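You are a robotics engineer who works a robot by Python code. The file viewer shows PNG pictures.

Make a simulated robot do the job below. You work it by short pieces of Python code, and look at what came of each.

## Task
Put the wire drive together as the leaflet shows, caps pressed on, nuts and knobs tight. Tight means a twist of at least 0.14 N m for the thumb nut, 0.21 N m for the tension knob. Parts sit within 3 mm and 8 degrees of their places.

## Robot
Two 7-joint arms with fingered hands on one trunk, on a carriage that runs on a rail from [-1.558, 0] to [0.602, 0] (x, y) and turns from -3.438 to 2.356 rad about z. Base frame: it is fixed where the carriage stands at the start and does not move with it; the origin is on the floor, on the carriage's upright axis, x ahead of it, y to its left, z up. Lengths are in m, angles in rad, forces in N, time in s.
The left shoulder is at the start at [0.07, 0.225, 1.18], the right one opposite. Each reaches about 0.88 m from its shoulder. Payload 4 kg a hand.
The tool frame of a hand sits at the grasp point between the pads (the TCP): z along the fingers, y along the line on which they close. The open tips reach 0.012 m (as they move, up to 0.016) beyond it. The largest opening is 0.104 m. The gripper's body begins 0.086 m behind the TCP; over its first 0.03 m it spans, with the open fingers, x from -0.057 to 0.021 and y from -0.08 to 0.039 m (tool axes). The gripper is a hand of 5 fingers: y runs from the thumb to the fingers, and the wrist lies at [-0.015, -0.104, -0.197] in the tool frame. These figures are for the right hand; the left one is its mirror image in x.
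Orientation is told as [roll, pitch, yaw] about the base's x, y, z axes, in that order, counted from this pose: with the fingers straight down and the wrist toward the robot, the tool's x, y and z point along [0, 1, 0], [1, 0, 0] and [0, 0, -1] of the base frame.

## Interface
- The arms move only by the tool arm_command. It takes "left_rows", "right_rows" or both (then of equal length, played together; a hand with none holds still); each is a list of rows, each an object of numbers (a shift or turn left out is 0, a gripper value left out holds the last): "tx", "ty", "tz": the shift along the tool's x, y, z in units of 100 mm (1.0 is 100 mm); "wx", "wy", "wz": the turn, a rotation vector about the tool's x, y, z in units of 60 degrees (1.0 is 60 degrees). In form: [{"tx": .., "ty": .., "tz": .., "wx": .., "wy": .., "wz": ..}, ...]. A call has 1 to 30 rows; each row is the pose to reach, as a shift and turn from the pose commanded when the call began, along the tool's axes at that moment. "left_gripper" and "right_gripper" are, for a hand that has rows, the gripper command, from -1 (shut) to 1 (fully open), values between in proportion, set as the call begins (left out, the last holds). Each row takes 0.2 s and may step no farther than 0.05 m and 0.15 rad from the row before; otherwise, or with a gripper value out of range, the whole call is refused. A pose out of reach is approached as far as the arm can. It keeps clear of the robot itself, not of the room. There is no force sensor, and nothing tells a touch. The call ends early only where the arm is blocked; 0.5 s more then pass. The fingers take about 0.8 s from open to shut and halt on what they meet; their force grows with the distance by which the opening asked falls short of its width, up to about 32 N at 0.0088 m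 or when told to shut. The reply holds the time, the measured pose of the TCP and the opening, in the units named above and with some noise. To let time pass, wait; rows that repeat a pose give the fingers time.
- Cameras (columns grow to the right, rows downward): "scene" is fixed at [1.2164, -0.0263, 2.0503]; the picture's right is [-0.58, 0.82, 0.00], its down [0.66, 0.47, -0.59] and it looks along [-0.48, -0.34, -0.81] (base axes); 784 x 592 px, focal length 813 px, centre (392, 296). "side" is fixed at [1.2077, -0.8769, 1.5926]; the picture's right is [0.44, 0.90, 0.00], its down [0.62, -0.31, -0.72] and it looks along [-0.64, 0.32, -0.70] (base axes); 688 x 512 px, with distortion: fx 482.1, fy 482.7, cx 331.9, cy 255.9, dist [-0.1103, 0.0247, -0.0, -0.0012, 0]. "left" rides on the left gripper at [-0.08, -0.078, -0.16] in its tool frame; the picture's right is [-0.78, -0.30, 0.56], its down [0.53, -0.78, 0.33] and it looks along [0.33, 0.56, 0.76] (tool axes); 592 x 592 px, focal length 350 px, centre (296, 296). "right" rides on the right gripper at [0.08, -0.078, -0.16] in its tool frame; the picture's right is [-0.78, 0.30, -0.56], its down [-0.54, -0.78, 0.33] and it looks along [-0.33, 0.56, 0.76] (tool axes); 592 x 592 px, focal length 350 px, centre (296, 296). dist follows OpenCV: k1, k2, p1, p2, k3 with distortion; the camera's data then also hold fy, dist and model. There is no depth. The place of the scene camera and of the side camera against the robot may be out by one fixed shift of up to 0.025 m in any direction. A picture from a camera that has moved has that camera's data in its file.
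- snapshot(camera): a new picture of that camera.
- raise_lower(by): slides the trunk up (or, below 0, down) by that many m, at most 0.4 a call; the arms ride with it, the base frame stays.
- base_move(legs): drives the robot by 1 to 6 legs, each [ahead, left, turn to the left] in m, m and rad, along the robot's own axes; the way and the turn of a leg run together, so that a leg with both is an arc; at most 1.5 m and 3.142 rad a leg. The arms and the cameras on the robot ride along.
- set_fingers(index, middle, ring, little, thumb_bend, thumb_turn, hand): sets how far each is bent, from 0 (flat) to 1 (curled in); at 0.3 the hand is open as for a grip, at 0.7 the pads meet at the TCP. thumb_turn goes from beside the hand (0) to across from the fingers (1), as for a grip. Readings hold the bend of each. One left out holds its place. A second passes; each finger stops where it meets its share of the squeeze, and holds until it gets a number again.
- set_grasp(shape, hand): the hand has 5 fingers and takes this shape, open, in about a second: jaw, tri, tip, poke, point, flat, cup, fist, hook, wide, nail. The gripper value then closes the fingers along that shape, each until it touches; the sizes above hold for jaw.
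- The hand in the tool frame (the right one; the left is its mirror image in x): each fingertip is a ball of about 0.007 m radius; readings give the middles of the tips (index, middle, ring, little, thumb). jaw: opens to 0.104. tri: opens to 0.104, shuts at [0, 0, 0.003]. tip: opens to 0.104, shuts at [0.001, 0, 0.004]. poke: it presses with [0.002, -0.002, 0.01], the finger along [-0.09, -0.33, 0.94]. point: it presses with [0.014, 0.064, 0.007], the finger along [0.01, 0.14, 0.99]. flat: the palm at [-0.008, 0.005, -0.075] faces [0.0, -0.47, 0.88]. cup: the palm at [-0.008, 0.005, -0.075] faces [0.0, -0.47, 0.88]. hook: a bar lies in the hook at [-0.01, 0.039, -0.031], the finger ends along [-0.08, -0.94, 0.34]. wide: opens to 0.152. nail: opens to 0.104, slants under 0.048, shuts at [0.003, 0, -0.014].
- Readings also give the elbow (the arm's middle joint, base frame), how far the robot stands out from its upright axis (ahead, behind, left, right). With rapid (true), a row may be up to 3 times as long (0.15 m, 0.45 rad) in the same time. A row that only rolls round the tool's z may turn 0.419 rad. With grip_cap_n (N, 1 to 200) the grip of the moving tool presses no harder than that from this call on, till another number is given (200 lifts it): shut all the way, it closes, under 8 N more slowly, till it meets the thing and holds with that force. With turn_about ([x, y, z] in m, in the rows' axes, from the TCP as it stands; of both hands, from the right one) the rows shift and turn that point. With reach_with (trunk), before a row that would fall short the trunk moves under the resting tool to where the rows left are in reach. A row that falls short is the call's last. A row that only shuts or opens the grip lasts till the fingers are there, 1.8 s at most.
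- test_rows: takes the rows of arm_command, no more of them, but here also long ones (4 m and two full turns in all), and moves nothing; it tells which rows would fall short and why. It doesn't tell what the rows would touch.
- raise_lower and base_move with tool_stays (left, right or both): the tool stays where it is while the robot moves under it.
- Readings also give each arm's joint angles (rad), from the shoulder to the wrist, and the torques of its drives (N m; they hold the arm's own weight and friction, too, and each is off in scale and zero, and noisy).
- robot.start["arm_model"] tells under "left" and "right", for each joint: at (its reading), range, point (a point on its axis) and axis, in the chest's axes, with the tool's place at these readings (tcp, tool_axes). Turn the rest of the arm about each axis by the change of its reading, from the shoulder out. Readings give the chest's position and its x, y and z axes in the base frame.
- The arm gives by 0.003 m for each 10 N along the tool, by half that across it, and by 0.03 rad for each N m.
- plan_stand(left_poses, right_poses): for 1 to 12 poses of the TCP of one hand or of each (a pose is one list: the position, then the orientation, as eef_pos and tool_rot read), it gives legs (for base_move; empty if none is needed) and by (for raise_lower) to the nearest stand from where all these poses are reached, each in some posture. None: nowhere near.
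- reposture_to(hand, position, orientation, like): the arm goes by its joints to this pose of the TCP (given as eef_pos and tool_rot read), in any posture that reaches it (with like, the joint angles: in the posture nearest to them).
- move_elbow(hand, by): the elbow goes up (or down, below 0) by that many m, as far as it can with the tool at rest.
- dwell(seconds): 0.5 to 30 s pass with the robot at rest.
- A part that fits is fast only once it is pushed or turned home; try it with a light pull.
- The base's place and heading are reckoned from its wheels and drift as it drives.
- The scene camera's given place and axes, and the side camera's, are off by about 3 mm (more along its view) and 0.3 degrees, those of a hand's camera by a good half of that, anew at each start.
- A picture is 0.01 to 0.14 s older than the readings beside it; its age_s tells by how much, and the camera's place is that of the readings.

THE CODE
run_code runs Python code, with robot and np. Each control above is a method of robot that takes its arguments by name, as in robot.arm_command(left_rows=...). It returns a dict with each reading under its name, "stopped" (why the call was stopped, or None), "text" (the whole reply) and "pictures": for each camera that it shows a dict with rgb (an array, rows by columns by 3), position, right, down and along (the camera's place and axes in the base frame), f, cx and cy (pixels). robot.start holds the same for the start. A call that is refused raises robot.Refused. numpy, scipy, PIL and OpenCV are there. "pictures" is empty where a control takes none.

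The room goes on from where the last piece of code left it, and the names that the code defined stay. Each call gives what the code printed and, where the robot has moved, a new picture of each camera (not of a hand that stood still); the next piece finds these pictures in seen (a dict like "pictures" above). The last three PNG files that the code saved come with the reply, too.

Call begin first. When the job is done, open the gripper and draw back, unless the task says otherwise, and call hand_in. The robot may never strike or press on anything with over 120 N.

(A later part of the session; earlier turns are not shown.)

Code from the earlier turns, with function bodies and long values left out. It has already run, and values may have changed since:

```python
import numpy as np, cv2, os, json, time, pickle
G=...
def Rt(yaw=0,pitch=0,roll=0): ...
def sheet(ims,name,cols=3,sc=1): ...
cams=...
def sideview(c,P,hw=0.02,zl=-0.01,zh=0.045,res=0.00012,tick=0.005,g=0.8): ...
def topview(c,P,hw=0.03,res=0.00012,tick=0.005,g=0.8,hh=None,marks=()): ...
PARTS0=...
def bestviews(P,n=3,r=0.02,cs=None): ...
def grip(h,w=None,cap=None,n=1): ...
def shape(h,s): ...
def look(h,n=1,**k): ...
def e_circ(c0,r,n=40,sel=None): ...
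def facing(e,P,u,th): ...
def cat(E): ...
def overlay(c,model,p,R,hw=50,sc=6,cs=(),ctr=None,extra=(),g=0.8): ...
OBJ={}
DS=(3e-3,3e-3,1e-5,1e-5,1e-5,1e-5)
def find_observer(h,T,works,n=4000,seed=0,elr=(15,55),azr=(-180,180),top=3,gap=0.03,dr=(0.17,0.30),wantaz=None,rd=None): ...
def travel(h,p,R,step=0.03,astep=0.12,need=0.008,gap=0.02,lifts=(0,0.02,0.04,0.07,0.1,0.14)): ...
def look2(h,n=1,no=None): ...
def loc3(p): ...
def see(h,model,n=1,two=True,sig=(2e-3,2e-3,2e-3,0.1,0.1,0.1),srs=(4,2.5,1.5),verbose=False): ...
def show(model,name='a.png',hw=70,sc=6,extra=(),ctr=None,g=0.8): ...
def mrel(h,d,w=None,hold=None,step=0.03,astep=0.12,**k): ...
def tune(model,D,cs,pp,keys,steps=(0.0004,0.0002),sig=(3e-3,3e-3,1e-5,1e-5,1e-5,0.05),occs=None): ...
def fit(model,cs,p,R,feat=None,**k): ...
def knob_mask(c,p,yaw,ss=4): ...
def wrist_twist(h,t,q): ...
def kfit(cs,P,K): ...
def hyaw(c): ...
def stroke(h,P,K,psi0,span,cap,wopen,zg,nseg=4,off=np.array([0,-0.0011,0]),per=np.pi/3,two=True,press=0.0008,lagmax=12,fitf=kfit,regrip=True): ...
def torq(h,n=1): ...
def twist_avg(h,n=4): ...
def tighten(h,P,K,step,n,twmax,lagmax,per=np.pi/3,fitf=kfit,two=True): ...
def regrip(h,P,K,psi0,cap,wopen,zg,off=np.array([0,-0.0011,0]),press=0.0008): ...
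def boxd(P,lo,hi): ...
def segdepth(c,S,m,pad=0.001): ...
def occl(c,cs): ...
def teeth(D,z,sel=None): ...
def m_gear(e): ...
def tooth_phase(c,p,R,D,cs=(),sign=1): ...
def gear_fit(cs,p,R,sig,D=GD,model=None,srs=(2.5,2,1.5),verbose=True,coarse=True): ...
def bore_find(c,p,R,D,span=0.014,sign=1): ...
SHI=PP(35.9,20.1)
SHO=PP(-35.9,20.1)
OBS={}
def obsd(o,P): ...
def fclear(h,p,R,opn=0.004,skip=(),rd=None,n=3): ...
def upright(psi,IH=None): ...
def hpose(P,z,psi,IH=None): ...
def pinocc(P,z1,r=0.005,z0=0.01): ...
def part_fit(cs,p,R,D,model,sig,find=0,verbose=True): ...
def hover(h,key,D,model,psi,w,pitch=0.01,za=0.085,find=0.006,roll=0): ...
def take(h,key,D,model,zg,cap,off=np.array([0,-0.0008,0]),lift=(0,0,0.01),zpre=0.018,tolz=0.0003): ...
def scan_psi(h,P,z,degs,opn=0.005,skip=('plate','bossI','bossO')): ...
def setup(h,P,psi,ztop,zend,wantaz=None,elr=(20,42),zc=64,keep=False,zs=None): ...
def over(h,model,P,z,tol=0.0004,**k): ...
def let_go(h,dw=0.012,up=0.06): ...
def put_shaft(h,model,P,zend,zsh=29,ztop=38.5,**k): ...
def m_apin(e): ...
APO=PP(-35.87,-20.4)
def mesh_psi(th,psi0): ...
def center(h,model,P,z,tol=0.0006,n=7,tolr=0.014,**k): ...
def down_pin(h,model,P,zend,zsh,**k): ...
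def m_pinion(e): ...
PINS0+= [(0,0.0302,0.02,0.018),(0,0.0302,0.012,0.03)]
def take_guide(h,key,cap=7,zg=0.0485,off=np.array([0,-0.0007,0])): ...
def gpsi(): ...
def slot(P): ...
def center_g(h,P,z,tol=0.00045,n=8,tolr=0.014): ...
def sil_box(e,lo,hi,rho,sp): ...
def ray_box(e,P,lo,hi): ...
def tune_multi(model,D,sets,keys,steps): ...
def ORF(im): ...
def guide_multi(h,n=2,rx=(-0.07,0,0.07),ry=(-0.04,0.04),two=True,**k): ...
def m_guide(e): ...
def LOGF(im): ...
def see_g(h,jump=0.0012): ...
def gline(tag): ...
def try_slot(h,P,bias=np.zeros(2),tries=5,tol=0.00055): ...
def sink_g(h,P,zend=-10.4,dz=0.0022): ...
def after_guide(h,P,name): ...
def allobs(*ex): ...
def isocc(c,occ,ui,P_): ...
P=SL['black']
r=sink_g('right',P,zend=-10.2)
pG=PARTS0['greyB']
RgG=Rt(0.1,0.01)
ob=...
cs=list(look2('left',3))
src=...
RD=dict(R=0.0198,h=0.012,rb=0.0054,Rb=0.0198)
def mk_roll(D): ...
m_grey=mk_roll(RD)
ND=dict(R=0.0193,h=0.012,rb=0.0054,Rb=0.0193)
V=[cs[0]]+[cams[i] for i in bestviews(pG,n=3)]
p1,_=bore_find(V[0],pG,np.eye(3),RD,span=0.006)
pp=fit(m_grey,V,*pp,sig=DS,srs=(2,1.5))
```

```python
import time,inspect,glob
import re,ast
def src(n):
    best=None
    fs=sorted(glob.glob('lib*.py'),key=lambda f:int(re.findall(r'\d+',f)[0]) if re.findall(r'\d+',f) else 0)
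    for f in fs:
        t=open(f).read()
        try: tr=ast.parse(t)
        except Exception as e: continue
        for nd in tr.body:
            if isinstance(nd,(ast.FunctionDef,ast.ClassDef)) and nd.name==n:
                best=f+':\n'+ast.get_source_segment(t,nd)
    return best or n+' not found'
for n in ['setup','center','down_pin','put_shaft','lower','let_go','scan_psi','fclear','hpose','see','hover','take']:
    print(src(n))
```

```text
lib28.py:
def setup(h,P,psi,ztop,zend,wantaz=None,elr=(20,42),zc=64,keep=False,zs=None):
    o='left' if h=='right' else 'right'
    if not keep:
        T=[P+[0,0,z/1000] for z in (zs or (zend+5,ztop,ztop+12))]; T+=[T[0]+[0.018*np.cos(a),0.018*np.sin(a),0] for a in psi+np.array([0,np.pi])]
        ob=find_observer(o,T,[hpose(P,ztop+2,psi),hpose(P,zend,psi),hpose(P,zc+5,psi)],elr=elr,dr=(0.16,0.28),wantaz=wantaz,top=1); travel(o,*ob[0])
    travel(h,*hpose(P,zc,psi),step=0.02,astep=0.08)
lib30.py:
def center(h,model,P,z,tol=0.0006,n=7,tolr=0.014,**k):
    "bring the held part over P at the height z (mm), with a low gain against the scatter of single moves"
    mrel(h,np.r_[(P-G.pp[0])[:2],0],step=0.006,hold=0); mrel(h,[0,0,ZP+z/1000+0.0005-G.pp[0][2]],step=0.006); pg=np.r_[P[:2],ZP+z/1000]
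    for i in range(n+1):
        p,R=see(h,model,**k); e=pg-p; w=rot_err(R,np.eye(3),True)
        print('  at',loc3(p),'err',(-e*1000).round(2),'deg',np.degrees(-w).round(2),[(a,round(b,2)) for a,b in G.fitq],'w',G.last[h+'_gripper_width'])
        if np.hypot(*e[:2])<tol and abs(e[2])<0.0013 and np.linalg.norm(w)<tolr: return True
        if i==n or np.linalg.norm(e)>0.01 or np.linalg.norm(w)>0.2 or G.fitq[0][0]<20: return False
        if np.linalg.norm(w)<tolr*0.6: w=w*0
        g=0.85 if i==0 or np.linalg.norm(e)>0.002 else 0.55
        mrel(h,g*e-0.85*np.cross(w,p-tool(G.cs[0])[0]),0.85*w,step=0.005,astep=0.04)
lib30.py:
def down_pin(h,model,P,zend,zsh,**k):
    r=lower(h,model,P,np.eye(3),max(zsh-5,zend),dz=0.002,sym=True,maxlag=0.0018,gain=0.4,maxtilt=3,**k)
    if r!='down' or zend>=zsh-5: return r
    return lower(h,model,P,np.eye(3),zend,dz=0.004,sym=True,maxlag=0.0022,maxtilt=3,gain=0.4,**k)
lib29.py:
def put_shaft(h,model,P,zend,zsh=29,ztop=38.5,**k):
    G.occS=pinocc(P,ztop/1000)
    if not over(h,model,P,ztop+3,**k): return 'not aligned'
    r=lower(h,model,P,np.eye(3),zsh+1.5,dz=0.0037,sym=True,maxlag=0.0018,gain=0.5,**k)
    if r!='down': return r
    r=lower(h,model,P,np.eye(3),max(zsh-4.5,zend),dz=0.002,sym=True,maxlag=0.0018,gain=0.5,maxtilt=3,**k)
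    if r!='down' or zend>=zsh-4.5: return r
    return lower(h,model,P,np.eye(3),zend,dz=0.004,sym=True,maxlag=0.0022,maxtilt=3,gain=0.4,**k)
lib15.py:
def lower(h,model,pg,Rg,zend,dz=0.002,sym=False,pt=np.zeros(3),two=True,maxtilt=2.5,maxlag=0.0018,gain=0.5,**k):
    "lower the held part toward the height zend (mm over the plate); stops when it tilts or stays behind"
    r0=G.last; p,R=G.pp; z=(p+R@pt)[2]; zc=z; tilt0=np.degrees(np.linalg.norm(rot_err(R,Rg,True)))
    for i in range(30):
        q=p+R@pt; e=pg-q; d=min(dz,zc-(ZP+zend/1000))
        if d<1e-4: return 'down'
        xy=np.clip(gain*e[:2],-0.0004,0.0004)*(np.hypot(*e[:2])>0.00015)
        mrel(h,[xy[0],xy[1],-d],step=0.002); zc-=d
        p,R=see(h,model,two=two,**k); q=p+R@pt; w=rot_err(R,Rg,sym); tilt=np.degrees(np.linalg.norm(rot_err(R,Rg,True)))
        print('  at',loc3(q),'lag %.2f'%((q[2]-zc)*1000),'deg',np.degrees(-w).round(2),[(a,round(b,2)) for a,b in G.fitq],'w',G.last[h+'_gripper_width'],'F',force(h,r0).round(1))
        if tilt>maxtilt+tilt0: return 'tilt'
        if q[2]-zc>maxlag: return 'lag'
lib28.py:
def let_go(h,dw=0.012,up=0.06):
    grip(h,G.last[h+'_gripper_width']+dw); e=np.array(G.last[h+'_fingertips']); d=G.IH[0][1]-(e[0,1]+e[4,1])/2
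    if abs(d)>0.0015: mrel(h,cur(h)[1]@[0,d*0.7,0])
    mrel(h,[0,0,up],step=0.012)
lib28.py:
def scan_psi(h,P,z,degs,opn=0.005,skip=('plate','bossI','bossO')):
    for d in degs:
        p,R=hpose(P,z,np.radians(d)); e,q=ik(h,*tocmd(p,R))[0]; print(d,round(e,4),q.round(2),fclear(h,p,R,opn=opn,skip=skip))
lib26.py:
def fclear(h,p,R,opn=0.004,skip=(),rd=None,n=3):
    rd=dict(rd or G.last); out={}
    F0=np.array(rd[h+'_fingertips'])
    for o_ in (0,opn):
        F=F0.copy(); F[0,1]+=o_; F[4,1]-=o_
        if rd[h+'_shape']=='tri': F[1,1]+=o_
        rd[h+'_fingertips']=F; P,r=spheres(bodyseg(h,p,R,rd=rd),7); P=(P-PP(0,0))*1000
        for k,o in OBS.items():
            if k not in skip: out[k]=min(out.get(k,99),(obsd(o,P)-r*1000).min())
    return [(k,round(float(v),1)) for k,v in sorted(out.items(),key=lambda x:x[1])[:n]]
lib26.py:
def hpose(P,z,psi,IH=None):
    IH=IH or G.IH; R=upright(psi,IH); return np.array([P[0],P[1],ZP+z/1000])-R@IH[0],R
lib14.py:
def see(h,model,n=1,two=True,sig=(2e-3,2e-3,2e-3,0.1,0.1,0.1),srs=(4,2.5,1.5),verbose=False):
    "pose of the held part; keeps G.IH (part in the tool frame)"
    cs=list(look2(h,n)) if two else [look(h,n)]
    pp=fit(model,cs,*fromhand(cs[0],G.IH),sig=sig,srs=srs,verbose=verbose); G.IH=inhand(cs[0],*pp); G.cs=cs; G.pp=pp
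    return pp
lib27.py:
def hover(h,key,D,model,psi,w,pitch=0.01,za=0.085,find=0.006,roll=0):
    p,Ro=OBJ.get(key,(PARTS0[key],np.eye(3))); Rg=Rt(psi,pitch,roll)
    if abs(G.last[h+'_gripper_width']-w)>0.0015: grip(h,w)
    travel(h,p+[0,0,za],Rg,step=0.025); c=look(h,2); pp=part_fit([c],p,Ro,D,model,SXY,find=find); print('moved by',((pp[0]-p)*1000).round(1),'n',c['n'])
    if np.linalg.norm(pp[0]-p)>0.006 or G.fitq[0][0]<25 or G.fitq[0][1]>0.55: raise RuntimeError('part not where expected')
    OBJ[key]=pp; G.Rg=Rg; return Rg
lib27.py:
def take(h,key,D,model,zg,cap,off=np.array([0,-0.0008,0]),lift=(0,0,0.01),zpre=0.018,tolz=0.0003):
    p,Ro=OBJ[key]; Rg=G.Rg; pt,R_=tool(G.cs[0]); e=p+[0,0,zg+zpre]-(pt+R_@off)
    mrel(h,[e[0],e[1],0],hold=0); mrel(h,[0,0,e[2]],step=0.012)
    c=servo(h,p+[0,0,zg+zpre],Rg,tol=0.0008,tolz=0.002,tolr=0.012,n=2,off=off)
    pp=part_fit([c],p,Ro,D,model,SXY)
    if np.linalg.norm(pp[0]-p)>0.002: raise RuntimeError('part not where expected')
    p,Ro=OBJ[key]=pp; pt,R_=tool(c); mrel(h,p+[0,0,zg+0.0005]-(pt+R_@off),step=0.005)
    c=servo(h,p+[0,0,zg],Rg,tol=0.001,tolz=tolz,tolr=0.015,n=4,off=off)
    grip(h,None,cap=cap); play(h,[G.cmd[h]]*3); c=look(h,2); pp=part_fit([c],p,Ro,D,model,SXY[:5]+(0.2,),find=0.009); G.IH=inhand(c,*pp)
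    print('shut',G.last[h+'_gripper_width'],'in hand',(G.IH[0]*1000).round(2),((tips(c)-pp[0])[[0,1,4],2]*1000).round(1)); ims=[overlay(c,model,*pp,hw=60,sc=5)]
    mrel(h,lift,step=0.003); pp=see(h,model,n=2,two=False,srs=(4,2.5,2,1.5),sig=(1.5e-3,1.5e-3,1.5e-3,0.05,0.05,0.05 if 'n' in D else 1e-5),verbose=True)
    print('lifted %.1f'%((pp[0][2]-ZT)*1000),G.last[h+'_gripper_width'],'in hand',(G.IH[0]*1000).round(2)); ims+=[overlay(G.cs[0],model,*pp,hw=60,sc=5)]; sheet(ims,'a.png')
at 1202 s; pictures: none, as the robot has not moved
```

```python
for n in ['over','pinocc','allobs','obsd','mrel','travel','grip','upright','stroke','regrip','tighten','kfit','twist_avg','wrist_twist','hyaw','part_fit','mk_roll','fit','tune','tune_multi','overlay','bestviews','find_observer','force']:
    print(src(n))
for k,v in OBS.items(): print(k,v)
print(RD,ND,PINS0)
```

```text
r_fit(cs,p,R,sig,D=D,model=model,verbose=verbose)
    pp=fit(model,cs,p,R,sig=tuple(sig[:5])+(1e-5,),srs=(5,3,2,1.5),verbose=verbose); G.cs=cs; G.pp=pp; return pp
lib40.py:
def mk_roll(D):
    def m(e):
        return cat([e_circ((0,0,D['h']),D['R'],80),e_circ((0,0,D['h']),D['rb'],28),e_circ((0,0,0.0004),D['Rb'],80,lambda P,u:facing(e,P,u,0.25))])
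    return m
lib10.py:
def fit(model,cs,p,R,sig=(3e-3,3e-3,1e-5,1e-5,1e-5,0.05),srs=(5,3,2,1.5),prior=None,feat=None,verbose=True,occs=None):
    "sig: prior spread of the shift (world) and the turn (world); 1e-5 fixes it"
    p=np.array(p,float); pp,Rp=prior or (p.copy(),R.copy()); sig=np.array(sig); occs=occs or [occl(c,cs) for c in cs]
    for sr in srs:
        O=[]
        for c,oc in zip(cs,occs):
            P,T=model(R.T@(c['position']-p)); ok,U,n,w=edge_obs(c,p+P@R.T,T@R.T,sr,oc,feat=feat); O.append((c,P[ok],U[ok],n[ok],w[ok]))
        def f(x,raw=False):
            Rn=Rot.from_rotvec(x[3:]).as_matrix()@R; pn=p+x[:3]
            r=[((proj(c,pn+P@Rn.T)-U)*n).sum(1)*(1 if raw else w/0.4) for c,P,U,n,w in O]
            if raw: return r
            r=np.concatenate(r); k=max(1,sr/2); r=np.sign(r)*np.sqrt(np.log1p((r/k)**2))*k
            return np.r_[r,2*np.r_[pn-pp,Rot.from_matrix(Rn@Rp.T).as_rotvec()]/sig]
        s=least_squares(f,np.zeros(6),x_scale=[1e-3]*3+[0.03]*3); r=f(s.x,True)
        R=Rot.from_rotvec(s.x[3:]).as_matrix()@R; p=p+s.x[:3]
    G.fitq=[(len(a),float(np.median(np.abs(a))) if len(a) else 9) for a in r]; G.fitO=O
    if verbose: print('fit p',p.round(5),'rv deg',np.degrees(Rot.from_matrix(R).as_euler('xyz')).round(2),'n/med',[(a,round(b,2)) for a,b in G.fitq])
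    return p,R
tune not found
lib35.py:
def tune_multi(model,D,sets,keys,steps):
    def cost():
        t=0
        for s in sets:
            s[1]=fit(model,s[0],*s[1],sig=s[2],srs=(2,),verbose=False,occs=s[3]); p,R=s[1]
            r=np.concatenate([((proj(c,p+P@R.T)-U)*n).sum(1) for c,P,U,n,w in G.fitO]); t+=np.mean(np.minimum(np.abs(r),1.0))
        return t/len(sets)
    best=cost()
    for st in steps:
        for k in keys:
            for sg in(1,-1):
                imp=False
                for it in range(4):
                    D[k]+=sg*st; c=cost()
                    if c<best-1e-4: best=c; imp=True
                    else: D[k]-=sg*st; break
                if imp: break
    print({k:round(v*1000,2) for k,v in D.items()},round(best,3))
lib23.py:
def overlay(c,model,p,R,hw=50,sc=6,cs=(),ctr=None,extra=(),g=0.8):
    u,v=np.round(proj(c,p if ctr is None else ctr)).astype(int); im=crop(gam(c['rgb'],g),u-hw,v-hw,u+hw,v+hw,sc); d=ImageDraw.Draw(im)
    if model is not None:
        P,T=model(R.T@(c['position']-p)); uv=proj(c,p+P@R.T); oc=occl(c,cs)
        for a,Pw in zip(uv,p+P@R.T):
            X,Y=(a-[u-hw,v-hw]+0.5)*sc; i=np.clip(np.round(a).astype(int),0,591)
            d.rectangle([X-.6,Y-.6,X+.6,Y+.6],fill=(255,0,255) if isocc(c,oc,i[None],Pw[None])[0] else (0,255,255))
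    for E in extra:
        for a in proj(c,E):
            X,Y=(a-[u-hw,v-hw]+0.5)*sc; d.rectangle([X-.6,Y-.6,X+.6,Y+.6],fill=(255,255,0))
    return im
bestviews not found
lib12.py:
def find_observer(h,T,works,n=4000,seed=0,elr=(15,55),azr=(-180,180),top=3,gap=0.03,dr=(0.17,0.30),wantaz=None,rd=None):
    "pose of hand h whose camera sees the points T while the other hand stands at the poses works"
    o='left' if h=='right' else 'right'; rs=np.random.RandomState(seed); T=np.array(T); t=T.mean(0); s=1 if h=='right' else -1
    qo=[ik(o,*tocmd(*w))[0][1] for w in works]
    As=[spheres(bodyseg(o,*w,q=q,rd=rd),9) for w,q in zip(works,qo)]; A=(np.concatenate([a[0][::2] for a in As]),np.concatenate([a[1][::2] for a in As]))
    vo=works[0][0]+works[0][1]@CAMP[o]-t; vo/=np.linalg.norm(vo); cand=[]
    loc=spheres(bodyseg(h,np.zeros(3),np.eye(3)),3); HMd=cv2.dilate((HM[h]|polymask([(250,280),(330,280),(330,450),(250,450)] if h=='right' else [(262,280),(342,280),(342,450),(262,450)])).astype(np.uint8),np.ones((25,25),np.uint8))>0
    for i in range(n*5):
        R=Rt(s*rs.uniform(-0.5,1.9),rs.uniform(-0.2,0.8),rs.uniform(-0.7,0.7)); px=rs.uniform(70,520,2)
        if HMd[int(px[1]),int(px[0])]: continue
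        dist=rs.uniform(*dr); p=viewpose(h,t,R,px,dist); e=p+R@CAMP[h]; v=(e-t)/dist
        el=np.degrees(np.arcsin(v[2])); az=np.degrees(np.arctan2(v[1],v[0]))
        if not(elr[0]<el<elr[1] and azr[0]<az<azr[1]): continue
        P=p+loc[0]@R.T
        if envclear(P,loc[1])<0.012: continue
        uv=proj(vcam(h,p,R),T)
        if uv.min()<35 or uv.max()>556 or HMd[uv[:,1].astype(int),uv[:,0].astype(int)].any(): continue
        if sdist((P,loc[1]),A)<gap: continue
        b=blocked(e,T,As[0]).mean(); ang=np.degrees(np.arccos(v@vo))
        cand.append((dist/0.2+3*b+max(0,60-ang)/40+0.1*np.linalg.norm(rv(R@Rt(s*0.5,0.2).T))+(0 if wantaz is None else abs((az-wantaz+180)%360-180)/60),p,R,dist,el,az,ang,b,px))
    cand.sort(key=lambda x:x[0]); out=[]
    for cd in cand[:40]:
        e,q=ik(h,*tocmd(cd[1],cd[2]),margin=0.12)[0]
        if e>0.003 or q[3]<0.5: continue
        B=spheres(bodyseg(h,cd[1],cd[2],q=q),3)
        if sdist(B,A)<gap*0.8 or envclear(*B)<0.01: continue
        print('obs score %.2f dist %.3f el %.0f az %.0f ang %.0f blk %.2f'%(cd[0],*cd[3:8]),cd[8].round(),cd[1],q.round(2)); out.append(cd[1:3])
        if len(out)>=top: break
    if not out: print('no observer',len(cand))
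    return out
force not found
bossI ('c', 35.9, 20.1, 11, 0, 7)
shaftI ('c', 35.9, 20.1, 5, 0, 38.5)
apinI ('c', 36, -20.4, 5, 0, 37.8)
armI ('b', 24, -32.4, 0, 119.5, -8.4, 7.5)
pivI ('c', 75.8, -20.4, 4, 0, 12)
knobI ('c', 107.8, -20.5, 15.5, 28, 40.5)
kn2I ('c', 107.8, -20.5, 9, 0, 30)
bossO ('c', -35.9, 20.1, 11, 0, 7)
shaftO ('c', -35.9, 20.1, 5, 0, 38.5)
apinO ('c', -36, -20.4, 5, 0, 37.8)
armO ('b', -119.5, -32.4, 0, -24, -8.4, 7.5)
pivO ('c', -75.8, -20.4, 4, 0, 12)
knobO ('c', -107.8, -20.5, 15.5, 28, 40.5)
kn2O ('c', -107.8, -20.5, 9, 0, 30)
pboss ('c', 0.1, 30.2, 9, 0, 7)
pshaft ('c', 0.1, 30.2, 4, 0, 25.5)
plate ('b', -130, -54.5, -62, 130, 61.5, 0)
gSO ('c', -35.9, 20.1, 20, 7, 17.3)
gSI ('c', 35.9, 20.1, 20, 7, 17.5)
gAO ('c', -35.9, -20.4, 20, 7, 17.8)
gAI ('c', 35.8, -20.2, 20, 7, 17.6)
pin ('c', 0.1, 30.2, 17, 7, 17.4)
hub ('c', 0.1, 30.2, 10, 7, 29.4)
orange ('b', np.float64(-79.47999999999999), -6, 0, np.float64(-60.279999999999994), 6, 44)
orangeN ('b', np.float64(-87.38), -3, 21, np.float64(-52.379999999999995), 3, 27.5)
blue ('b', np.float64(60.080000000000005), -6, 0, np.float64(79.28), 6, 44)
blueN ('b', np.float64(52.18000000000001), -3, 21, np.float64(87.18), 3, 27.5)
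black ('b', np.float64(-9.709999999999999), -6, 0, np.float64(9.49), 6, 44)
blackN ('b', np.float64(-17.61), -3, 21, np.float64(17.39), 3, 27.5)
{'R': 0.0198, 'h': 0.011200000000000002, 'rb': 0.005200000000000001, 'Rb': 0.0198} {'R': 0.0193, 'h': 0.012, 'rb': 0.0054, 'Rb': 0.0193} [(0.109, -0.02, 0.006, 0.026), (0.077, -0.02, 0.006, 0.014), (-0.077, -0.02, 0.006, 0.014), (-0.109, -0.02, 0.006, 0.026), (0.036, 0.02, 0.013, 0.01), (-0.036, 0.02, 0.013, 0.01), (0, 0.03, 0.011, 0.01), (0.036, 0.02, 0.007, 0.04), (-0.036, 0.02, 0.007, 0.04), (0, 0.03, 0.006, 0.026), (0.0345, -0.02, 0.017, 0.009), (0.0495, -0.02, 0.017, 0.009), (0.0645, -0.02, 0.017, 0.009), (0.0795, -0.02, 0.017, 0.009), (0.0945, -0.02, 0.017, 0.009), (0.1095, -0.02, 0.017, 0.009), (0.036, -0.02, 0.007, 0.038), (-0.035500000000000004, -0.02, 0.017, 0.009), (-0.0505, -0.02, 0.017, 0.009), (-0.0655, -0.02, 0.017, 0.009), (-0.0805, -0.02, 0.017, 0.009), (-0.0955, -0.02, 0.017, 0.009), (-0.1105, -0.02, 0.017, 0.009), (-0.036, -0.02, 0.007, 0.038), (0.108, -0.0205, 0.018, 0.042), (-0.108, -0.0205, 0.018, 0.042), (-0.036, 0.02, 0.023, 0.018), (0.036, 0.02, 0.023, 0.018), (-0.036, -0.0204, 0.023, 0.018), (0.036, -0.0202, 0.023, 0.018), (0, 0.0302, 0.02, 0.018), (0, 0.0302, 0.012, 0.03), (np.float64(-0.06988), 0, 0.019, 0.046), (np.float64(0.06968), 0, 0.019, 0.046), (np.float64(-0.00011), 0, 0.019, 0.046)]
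at 1202 s; pictures: none, as the robot has not moved
```

```python
mrel('left',[0,0,0.115],step=0.012)
pp=see('left',m_grey,n=2,two=False,srs=(4,2.5,2,1.5),sig=(1.5e-3,1.5e-3,1.5e-3,0.05,0.05,1e-5),verbose=True)
print((G.IH[0]*1000).round(2),G.last['left_gripper_width'],loc3(pp[0]))
print(np.array(G.last['left_fingertips']).round(4))
for P in (SHO,SHI):
    for z in (17.6,22,26):
        print(loc3(P),z); scan_psi('left',P,z,range(-90,61,15))
sheet([overlay(G.cs[0],m_grey,*pp,hw=80,sc=4)],'a.png')
```

```text
fit p [ 0.662  -0.6293  0.9752] rv deg [-0.48  1.04 -0.06] n/med [(87, 0.22)]
[ 0.42 -0.49 13.5 ] 0.0336 [210.04 -58.85  62.44]
[[-0.009   0.023   0.0037]
 [ 0.0093  0.024   0.0047]
 [ 0.025  -0.0058 -0.0661]
 [ 0.0371 -0.0045 -0.0711]
 [-0.0007 -0.0251  0.0028]]
[-35.9  20.1   0. ] 17.6
-90 0.0 [ 1.16  0.32 -1.18  1.43  1.5  -1.19 -0.63] [('hub', -7.7), ('orange', -3.6), ('pshaft', -1.3)]
-75 0.0 [ 1.15  0.37 -1.22  1.55  1.32 -1.1  -0.26] [('orange', -9.2), ('hub', -8.5), ('orangeN', -6.7)]
-60 0.0 [ 1.21  0.4  -1.33  1.65  1.13 -1.04  0.15] [('orange', -9.2), ('orangeN', -7.8), ('hub', -6.2)]
-45 0.0 [ 1.24  0.39 -1.39  1.72  0.93 -1.1   0.55] [('orange', -9.2), ('orangeN', -4.8), ('gAO', 1.2)]
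-30 0.0 [ 1.24  0.35 -1.41  1.75  0.76 -1.24  0.88] [('orange', -9.2), ('orangeN', -7.8), ('apinO', -2.5)]
-15 0.0 [ 1.23  0.29 -1.41  1.75  0.66 -1.42  1.15] [('apinO', -9.2), ('orangeN', -6.6), ('orange', -1.3)]
0 0.0 [ 1.23  0.22 -1.41  1.71  0.6  -1.6   1.38] [('apinO', -5.5), ('orangeN', -0.9), ('gAO', 1.2)]
15 0.0001 [ 1.27  0.14 -1.46  1.64  0.62 -1.75  1.63] [('apinO', -8.9), ('blackN', -4.5), ('gAO', 1.4)]
30 0.0 [ 1.22  0.05 -1.4   1.54  0.58 -1.92  1.79] [('black', -7.9), ('blackN', -7.8), ('apinO', -3.6)]
45 0.0 [ 1.32 -0.02 -1.49  1.41  0.75 -1.98  2.06] [('black', -9.2), ('blackN', -6.3), ('gAO', 1.9)]
60 0.0 [ 1.43 -0.09 -1.62  1.26  1.   -1.98  2.32] [('black', -9.1), ('blackN', -7.8), ('hub', 0.3)]
[-35.9  20.1   0. ] 22
-90 0.0001 [ 1.16  0.32 -1.18  1.43  1.5  -1.2  -0.63] [('hub', -5.4), ('orange', -3.6), ('pshaft', 1.2)]
-75 0.0 [ 1.16  0.37 -1.21  1.55  1.32 -1.11 -0.26] [('orange', -9.2), ('hub', -5.5), ('orangeN', -3.9)]
-60 0.0 [ 1.22  0.4  -1.32  1.65  1.14 -1.05  0.16] [('orange', -9.2), ('hub', -4.7), ('orangeN', -4.1)]
-45 0.0 [ 1.24  0.39 -1.38  1.72  0.94 -1.1   0.55] [('orange', -9.2), ('orangeN', -2.1), ('hub', 1.8)]
-30 0.0001 [ 1.35  0.36 -1.53  1.75  0.83 -1.17  0.96] [('orange', -9.2), ('orangeN', -3.4), ('apinO', -1.4)]
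-15 0.0 [ 1.24  0.29 -1.41  1.75  0.66 -1.43  1.15] [('apinO', -7.8), ('orangeN', -3.3), ('orange', -1.3)]
0 0.0 [ 1.24  0.22 -1.41  1.71  0.6  -1.61  1.38] [('apinO', -3.7), ('orangeN', 0.4), ('blackN', 2.6)]
15 0.0001 [ 1.27  0.14 -1.45  1.64  0.62 -1.76  1.63] [('apinO', -7.8), ('blackN', -2.7), ('black', 1.7)]
30 0.0 [ 1.22  0.05 -1.39  1.54  0.57 -1.93  1.78] [('black', -7.9), ('blackN', -4.1), ('apinO', -2.1)]
45 0.0 [ 1.33 -0.01 -1.5   1.41  0.77 -1.98  2.06] [('black', -9.2), ('blackN', -3.3), ('apinO', 6.2)]
60 0.0 [ 1.44 -0.09 -1.63  1.27  1.01 -1.98  2.32] [('black', -8.7), ('blackN', -3.4), ('hub', 0.5)]
[-35.9  20.1   0. ] 26
-90 0.0001 [ 1.17  0.32 -1.18  1.43  1.51 -1.2  -0.62] [('orange', -3.3), ('hub', -1.5), ('orangeN', 3.6)]
-75 0.0 [ 1.16  0.37 -1.21  1.55  1.32 -1.12 -0.26] [('orange', -7.8), ('hub', -1.5), ('orangeN', 0.0)]
-60 0.0 [ 1.22  0.4  -1.32  1.65  1.14 -1.06  0.16] [('orange', -7.8), ('hub', -1.1), ('orangeN', -0.1)]
-45 0.0 [ 1.25  0.39 -1.38  1.72  0.94 -1.11  0.55] [('orange', -7.8), ('orangeN', 1.1), ('hub', 3.6)]
-30 0.0 [ 1.25  0.35 -1.4   1.76  0.78 -1.26  0.88] [('orange', -7.8), ('apinO', -1.1), ('orangeN', 0.6)]
-15 0.0 [ 1.25  0.29 -1.4   1.75  0.67 -1.43  1.15] [('apinO', -6.4), ('orange', -0.9), ('orangeN', 0.6)]
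0 0.0 [ 1.24  0.22 -1.41  1.72  0.61 -1.62  1.38] [('apinO', -2.0), ('orangeN', 3.0), ('blackN', 4.6)]
15 0.0 [ 1.24  0.14 -1.41  1.64  0.59 -1.78  1.59] [('apinO', -5.4), ('blackN', 0.7), ('black', 1.9)]
30 0.0 [ 1.23  0.05 -1.38  1.54  0.58 -1.94  1.78] [('black', -7.0), ('apinO', -1.6), ('blackN', -0.1)]
45 0.0 [ 1.35 -0.01 -1.51  1.42  0.78 -1.98  2.07] [('black', -7.8), ('blackN', 0.3), ('apinO', 6.3)]
60 0.0 [ 1.45 -0.09 -1.63  1.27  1.03 -1.98  2.33] [('black', -7.3), ('blackN', 0.6), ('hub', 2.2)]
[35.9 20.1  0. ] 17.6
-90 0.0002 [ 1.16  0.5  -1.2   1.51  1.61 -1.18 -0.72] [('hub', -7.8), ('pshaft', -3.8), ('black', -3.6)]
-75 0.0 [ 1.11  0.54 -1.15  1.63  1.39 -1.13 -0.37] [('black', -9.2), ('hub', -7.8), ('blackN', -6.7)]
-60 0.0 [ 1.17  0.58 -1.28  1.74  1.21 -1.03  0.04] [('black', -9.2), ('blackN', -7.8), ('hub', -0.8)]
-45 0.0 [ 1.22  0.59 -1.36  1.82  1.   -1.06  0.45] [('black', -9.2), ('blackN', -4.8), ('gAI', 1.4)]
-30 0.0 [ 1.22  0.55 -1.38  1.86  0.81 -1.19  0.81] [('black', -8.9), ('blackN', -7.8), ('apinI', -2.3)]
-15 0.0001 [ 1.25  0.5  -1.43  1.88  0.71 -1.35  1.12] [('apinI', -9.2), ('blackN', -5.2), ('black', 0.3)]
0 0.0 [ 1.21  0.42 -1.39  1.86  0.61 -1.56  1.34] [('apinI', -5.7), ('blueN', -0.1), ('blackN', 1.1)]
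15 0.0 [ 1.21  0.34 -1.39  1.8   0.59 -1.75  1.56] [('apinI', -8.9), ('blueN', -6.3), ('blue', 0.1)]
30 0.0 [ 1.19  0.26 -1.37  1.72  0.57 -1.92  1.75] [('blue', -8.1), ('blueN', -7.8), ('apinI', -3.8)]
45 0.0 [ 1.31  0.19 -1.49  1.61  0.75 -1.98  2.05] [('blue', -9.2), ('blueN', -6.3), ('hub', -1.5)]
60 0.0 [ 1.43  0.13 -1.63  1.49  1.   -1.98  2.33] [('blue', -9.2), ('hub', -8.4), ('blueN', -7.8)]
[35.9 20.1  0. ] 22
-90 0.0 [ 1.18  0.51 -1.2   1.51  1.61 -1.18 -0.71] [('hub', -5.3), ('black', -3.6), ('pshaft', -0.5)]
-75 0.0 [ 1.11  0.54 -1.15  1.64  1.39 -1.14 -0.37] [('black', -9.2), ('hub', -5.3), ('blackN', -3.9)]
-60 0.0 [ 1.18  0.58 -1.27  1.74  1.22 -1.04  0.04] [('black', -9.2), ('blackN', -4.0), ('hub', -0.2)]
-45 0.0 [ 1.22  0.59 -1.35  1.82  1.01 -1.07  0.45] [('black', -9.2), ('blackN', -2.0), ('gAI', 5.8)]
-30 0.0 [ 1.23  0.55 -1.37  1.87  0.82 -1.2   0.8 ] [('black', -8.9), ('blackN', -3.4), ('apinI', -1.2)]
-15 0.0 [ 1.25  0.5  -1.42  1.88  0.71 -1.36  1.11] [('apinI', -7.8), ('blackN', -2.7), ('black', 0.3)]
0 0.0 [ 1.21  0.42 -1.38  1.86  0.62 -1.57  1.34] [('apinI', -3.8), ('blueN', 0.7), ('blackN', 2.1)]
15 0.0 [ 1.22  0.34 -1.38  1.81  0.6  -1.75  1.56] [('apinI', -7.8), ('blueN', -3.8), ('blue', 0.1)]
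30 0.0 [ 1.2   0.26 -1.36  1.72  0.58 -1.92  1.75] [('blue', -8.1), ('blueN', -4.1), ('apinI', -2.3)]
45 0.0 [ 1.32  0.19 -1.49  1.61  0.77 -1.98  2.05] [('blue', -9.2), ('blueN', -3.3), ('hub', -0.8)]
60 0.0 [ 1.45  0.13 -1.63  1.49  1.01 -1.98  2.33] [('blue', -9.2), ('hub', -5.5), ('blueN', -3.4)]
[35.9 20.1  0. ] 26
-90 0.0002 [ 1.16  0.5  -1.17  1.52  1.59 -1.21 -0.71] [('black', -3.3), ('hub', -1.3), ('pshaft', 3.2)]
-75 0.0 [ 1.12  0.54 -1.14  1.64  1.39 -1.14 -0.36] [('black', -7.8), ('hub', -1.3), ('blackN', 0.0)]
-60 0.0 [ 1.18  0.58 -1.27  1.74  1.22 -1.05  0.04] [('black', -7.8), ('blackN', -0.0), ('hub', 1.9)]
-45 0.0 [ 1.23  0.59 -1.35  1.82  1.01 -1.07  0.45] [('black', -7.8), ('blackN', 1.4), ('hub', 7.1)]
-30 0.0 [ 1.23  0.56 -1.37  1.87  0.83 -1.2   0.8 ] [('black', -7.3), ('apinI', -0.9), ('blackN', 0.6)]
-15 0.0001 [ 1.27  0.5  -1.43  1.88  0.73 -1.36  1.12] [('apinI', -6.3), ('black', 0.6), ('blackN', 1.0)]
0 0.0 [ 1.22  0.42 -1.38  1.86  0.63 -1.58  1.33] [('apinI', -2.1), ('blueN', 3.1), ('blackN', 4.4)]
15 0.0001 [ 1.32  0.35 -1.5   1.81  0.69 -1.7   1.64] [('apinI', -5.3), ('blueN', 0.1), ('blue', 0.1)]
30 0.0 [ 1.21  0.25 -1.36  1.72  0.59 -1.93  1.74] [('blue', -7.8), ('apinI', -1.7), ('blueN', -0.1)]
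45 0.0 [ 1.34  0.19 -1.5   1.62  0.78 -1.98  2.06] [('blue', -7.8), ('blueN', 0.3), ('hub', 1.4)]
60 0.0 [ 1.46  0.13 -1.64  1.49  1.02 -1.98  2.34] [('blue', -7.8), ('hub', -1.5), ('blueN', 0.6)]
at 1205 s; pictures: scene, left, side, a.png
```

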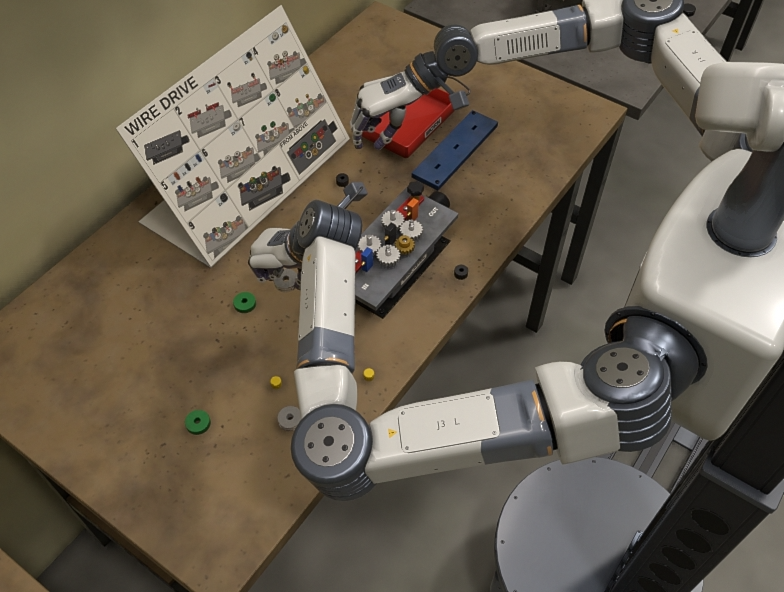

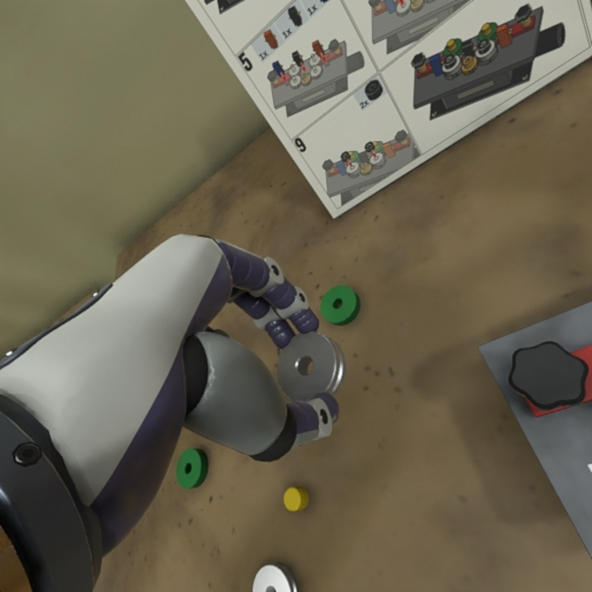

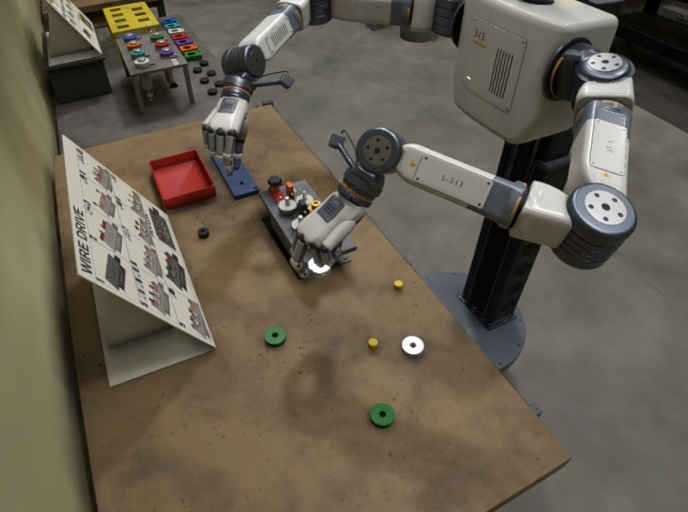

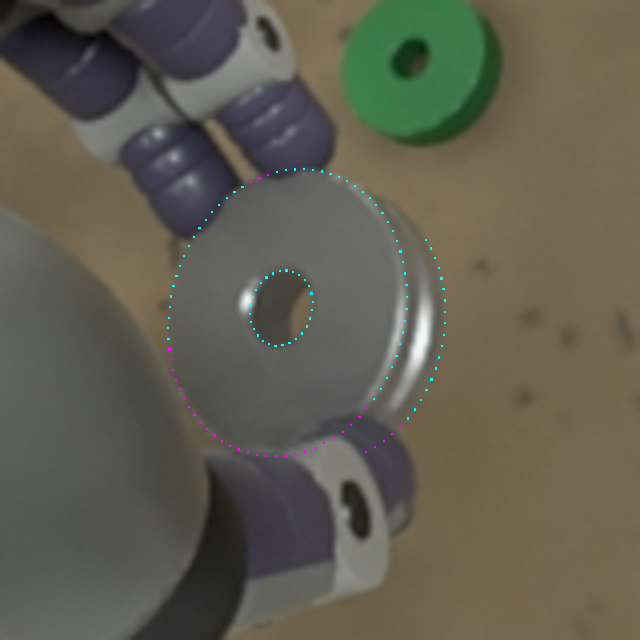

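```python
for P in (SHO,SHI):
    for z in (17.6,20,22,24):
        for d in (-3,0,3):
            p,R=hpose(P,z,np.radians(d)); print(loc3(P),z,d,[fclear('left',p,R,opn=o,skip=('plate','bossI','bossO'),n=2) for o in (0,0.003)])
for n in ['over','pinocc','allobs','mrel','travel','grip','upright','bodyseg']:
    print(src(n))
```

```text
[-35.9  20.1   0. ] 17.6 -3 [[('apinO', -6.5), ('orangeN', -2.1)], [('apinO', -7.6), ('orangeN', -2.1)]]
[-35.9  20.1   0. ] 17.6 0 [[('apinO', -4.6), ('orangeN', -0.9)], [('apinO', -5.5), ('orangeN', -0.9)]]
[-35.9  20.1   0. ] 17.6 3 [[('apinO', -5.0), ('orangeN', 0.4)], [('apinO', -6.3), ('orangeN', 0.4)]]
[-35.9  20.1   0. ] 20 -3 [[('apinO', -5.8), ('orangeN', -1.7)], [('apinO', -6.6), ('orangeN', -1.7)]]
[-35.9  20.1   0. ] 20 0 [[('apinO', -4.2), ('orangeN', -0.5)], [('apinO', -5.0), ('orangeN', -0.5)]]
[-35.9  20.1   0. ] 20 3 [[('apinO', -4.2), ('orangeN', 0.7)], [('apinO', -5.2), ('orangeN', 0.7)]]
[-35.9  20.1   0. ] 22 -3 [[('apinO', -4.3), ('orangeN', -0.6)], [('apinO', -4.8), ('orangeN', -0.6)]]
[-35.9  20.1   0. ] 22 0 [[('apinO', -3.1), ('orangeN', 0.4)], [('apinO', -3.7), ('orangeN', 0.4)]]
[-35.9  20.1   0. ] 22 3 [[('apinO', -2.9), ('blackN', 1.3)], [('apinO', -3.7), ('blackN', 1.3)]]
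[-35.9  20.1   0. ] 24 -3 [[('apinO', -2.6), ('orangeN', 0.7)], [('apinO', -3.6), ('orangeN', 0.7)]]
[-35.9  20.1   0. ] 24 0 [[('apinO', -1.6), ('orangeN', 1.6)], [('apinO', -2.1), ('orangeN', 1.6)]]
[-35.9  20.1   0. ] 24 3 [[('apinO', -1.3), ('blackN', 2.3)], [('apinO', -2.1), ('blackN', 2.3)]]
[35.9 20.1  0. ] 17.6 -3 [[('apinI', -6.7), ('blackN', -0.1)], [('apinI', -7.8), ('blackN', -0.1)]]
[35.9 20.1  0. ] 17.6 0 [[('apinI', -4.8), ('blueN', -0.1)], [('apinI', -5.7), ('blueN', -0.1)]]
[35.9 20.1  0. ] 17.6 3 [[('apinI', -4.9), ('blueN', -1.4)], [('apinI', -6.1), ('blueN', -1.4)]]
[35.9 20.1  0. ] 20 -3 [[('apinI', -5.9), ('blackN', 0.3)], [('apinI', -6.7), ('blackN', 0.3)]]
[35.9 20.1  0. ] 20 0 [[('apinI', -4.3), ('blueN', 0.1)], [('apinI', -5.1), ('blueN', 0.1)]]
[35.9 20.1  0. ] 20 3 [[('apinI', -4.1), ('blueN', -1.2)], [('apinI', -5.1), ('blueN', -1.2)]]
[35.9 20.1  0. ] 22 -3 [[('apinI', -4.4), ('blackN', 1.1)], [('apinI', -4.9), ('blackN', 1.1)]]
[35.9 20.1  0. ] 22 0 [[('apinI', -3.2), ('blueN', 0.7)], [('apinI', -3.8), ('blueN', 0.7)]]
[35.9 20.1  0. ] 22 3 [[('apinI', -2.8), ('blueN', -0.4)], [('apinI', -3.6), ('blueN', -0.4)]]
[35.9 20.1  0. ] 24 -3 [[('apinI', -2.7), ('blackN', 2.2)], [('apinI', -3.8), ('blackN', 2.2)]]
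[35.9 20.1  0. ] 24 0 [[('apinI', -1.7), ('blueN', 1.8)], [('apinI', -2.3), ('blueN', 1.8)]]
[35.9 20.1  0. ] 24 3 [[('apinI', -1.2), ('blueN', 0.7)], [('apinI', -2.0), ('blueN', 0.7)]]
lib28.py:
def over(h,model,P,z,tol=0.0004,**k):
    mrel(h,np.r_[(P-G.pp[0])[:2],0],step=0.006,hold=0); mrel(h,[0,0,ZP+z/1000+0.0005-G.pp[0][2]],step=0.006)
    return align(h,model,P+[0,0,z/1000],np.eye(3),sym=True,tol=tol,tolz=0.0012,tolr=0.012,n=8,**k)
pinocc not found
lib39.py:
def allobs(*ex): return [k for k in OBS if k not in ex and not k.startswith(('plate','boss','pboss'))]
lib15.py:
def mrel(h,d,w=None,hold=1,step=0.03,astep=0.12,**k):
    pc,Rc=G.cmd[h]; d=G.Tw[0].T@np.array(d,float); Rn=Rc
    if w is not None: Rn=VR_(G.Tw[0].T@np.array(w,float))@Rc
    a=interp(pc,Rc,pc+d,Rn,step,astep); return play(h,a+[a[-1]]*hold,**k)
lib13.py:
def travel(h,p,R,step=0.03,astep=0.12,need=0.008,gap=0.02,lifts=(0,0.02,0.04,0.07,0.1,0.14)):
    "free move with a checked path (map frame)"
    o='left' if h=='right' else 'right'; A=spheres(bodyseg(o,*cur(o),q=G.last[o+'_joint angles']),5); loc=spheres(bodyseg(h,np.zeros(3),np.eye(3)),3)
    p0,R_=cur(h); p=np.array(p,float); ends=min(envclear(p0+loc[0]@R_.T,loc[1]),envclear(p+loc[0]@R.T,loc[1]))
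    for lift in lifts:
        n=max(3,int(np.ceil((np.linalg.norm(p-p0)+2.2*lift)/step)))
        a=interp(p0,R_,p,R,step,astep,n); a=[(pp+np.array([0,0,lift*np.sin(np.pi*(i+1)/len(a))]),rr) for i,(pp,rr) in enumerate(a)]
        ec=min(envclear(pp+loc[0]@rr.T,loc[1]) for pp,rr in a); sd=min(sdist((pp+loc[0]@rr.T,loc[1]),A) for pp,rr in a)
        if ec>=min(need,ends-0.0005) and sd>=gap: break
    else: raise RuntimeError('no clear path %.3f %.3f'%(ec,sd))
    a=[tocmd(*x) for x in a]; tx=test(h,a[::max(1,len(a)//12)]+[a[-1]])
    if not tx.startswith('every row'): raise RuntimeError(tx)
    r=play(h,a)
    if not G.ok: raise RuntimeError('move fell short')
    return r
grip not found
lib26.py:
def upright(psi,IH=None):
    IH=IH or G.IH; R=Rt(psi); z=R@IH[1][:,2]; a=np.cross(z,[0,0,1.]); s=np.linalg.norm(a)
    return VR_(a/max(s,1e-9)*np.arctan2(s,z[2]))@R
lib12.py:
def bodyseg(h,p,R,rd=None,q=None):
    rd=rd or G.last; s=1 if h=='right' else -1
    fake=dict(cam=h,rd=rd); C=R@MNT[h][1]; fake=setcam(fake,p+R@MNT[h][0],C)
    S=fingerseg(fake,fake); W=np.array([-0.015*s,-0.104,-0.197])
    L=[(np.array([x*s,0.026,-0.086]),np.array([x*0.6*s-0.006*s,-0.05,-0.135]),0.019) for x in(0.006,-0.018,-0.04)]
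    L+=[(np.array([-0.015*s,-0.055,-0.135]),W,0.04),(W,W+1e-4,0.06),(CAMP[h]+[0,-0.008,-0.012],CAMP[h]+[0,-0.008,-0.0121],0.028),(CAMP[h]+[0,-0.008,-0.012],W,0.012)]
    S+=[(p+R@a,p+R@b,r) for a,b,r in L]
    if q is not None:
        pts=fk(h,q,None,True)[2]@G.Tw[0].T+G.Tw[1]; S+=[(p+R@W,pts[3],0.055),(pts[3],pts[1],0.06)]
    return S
at 1205 s; pictures: none, as the robot has not moved
```

```python
h='left'; P=SHO; psi=np.radians(1.5)
setup(h,P,psi,38.5,25,elr=(25,45),zc=64)
KR=dict(srs=(3,2,1.5),sig=(2e-3,2e-3,2e-3,0.1,0.1,1e-5))
G.occS=pinocc(P,0.0385); G.occO=allobs('shaftO','gSO')
pp=see(h,m_grey,n=2,srs=(5,3,2,1.5),sig=KR['sig'],verbose=True); print(loc3(pp[0]),(G.IH[0]*1000).round(2))
ring=lambda P,z,r:P+np.c_[r*np.cos(np.linspace(0,6.28,30)),r*np.sin(np.linspace(0,6.28,30)),np.full(30,z)]
sheet([overlay(c,m_grey,*pp,hw=100,sc=4,cs=G.cs,ctr=P+[0,0,0.05],extra=[ring(P,0.0385,0.004),ring(P,0.029,0.005),ring(APO,0.038,0.005)]) for c in G.cs],'a.png')
```

```text
obs score 1.40 dist 0.207 el 25 az -166 ang 50 blk 0.00 [106.  77.] [ 0.3797 -0.7068  0.9695] [ 1.25  0.46 -1.25  0.86  2.33 -1.07 -1.88]
fit p [ 0.4144 -0.5521  0.9784] rv deg [-0.15 -0.21 -4.09] n/med [(92, 0.21), (59, 0.29)]
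[-37.59  18.41  65.58] [ 0.21 -0.47 13.44]
at 1210 s; pictures: scene, right, left, side, a.png
```

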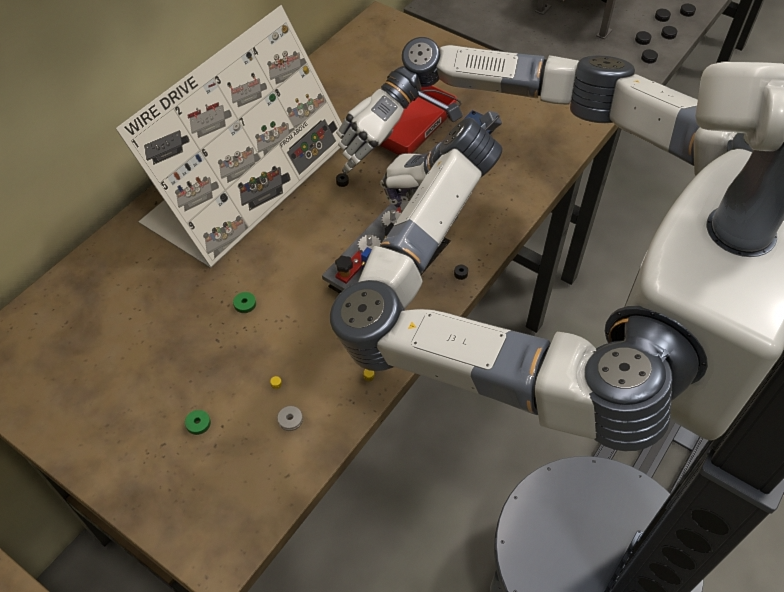

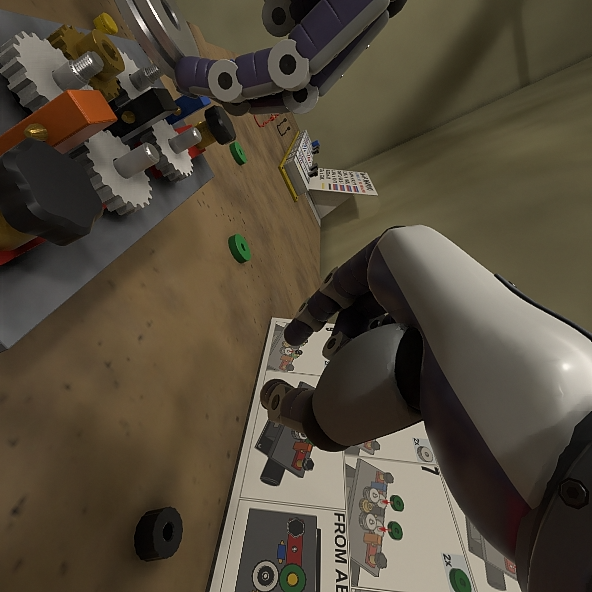

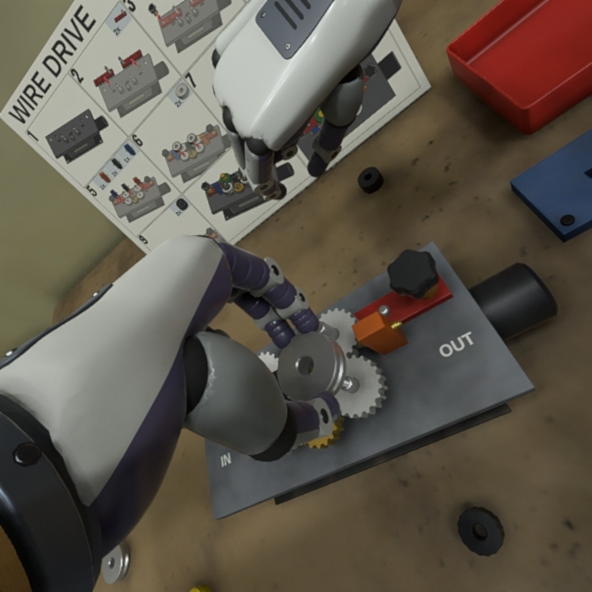

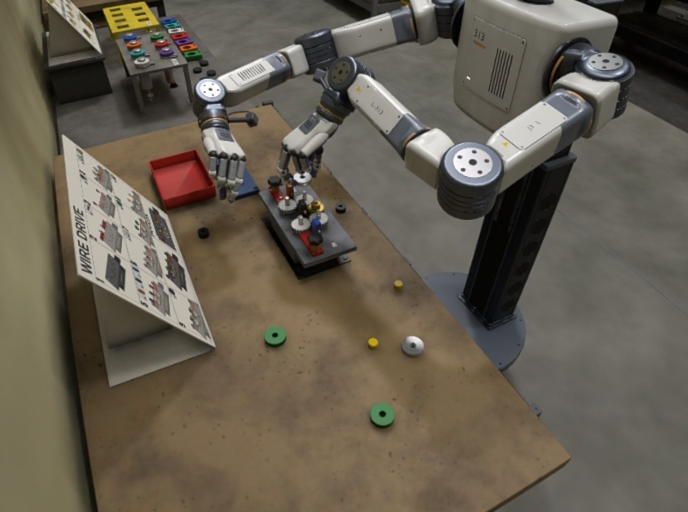

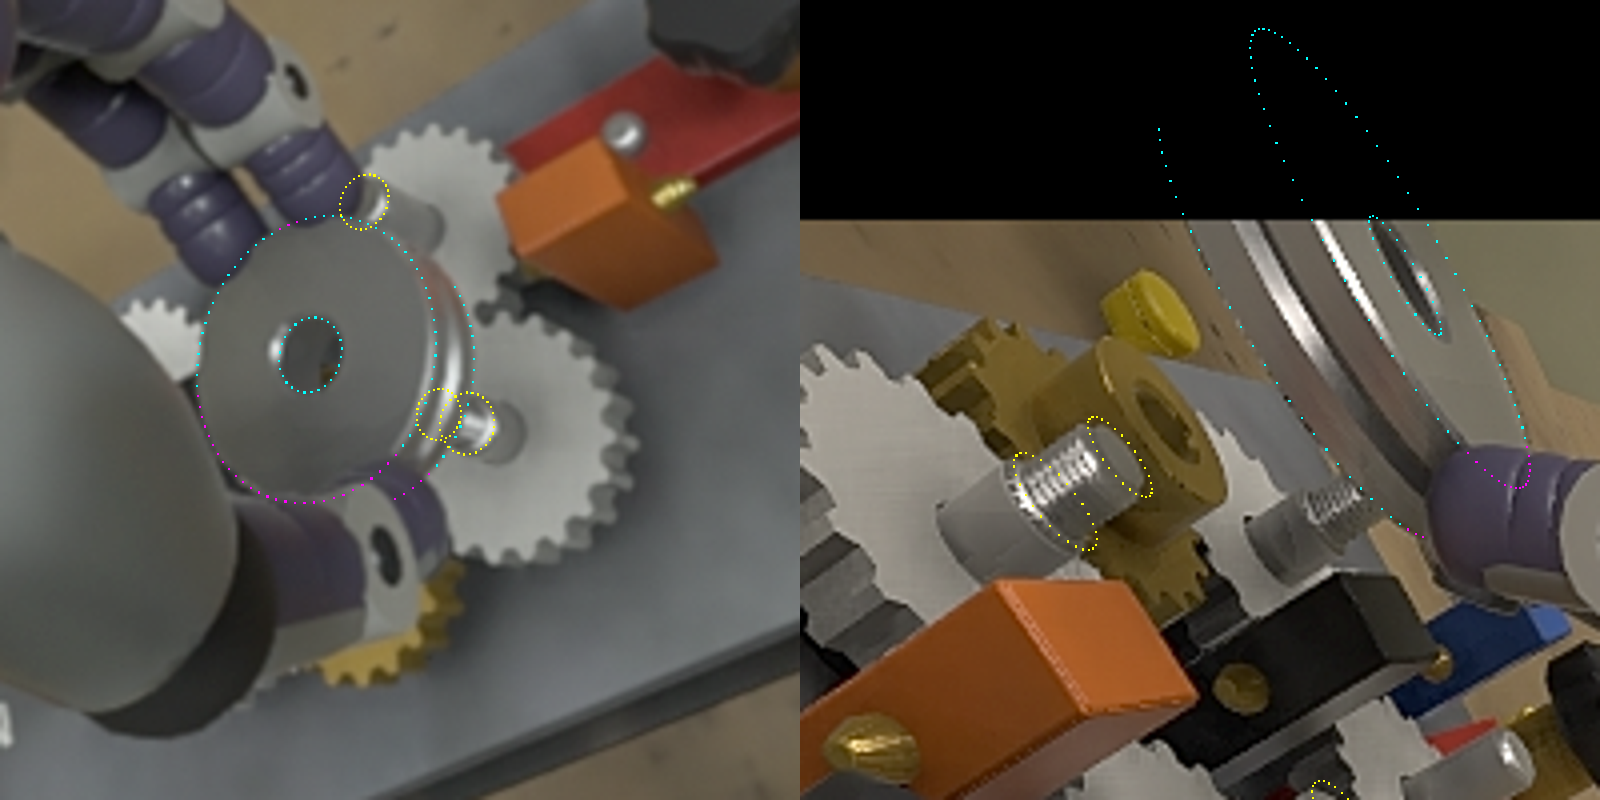

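```python
ok=center(h,m_grey,P,42,**KR); print(ok)
sheet([overlay(c,m_grey,*G.pp,hw=80,sc=5,cs=G.cs,ctr=P+[0,0,0.04],extra=[ring(P,0.0385,0.004),ring(APO,0.038,0.005)]) for c in G.cs],'a.png')
```

```text
at [-34.51  19.46  43.31] err [ 1.39 -0.64  1.31] deg [-0.22 -0.13  0.  ] [(95, 0.22), (98, 0.31)] w 0.0333
  at [-35.86  20.76  41.89] err [ 0.04  0.66 -0.11] deg [-0.32 -0.08  0.  ] [(85, 0.18), (95, 0.26)] w 0.0333
  at [-35.28  20.9   42.15] err [0.62 0.8  0.15] deg [-0.84 -1.98  0.  ] [(87, 0.17), (93, 0.25)] w 0.0341
  at [-34.98  19.29  41.65] err [ 0.92 -0.81 -0.35] deg [ 0.01 -0.49 -0.  ] [(87, 0.15), (95, 0.31)] w 0.0341
  at [-36.09  19.95  42.36] err [-0.19 -0.15  0.36] deg [ 0.17  0.1  -0.  ] [(86, 0.2), (96, 0.31)] w 0.0341
True
at 1214 s; pictures: scene, left, side, a.png
```

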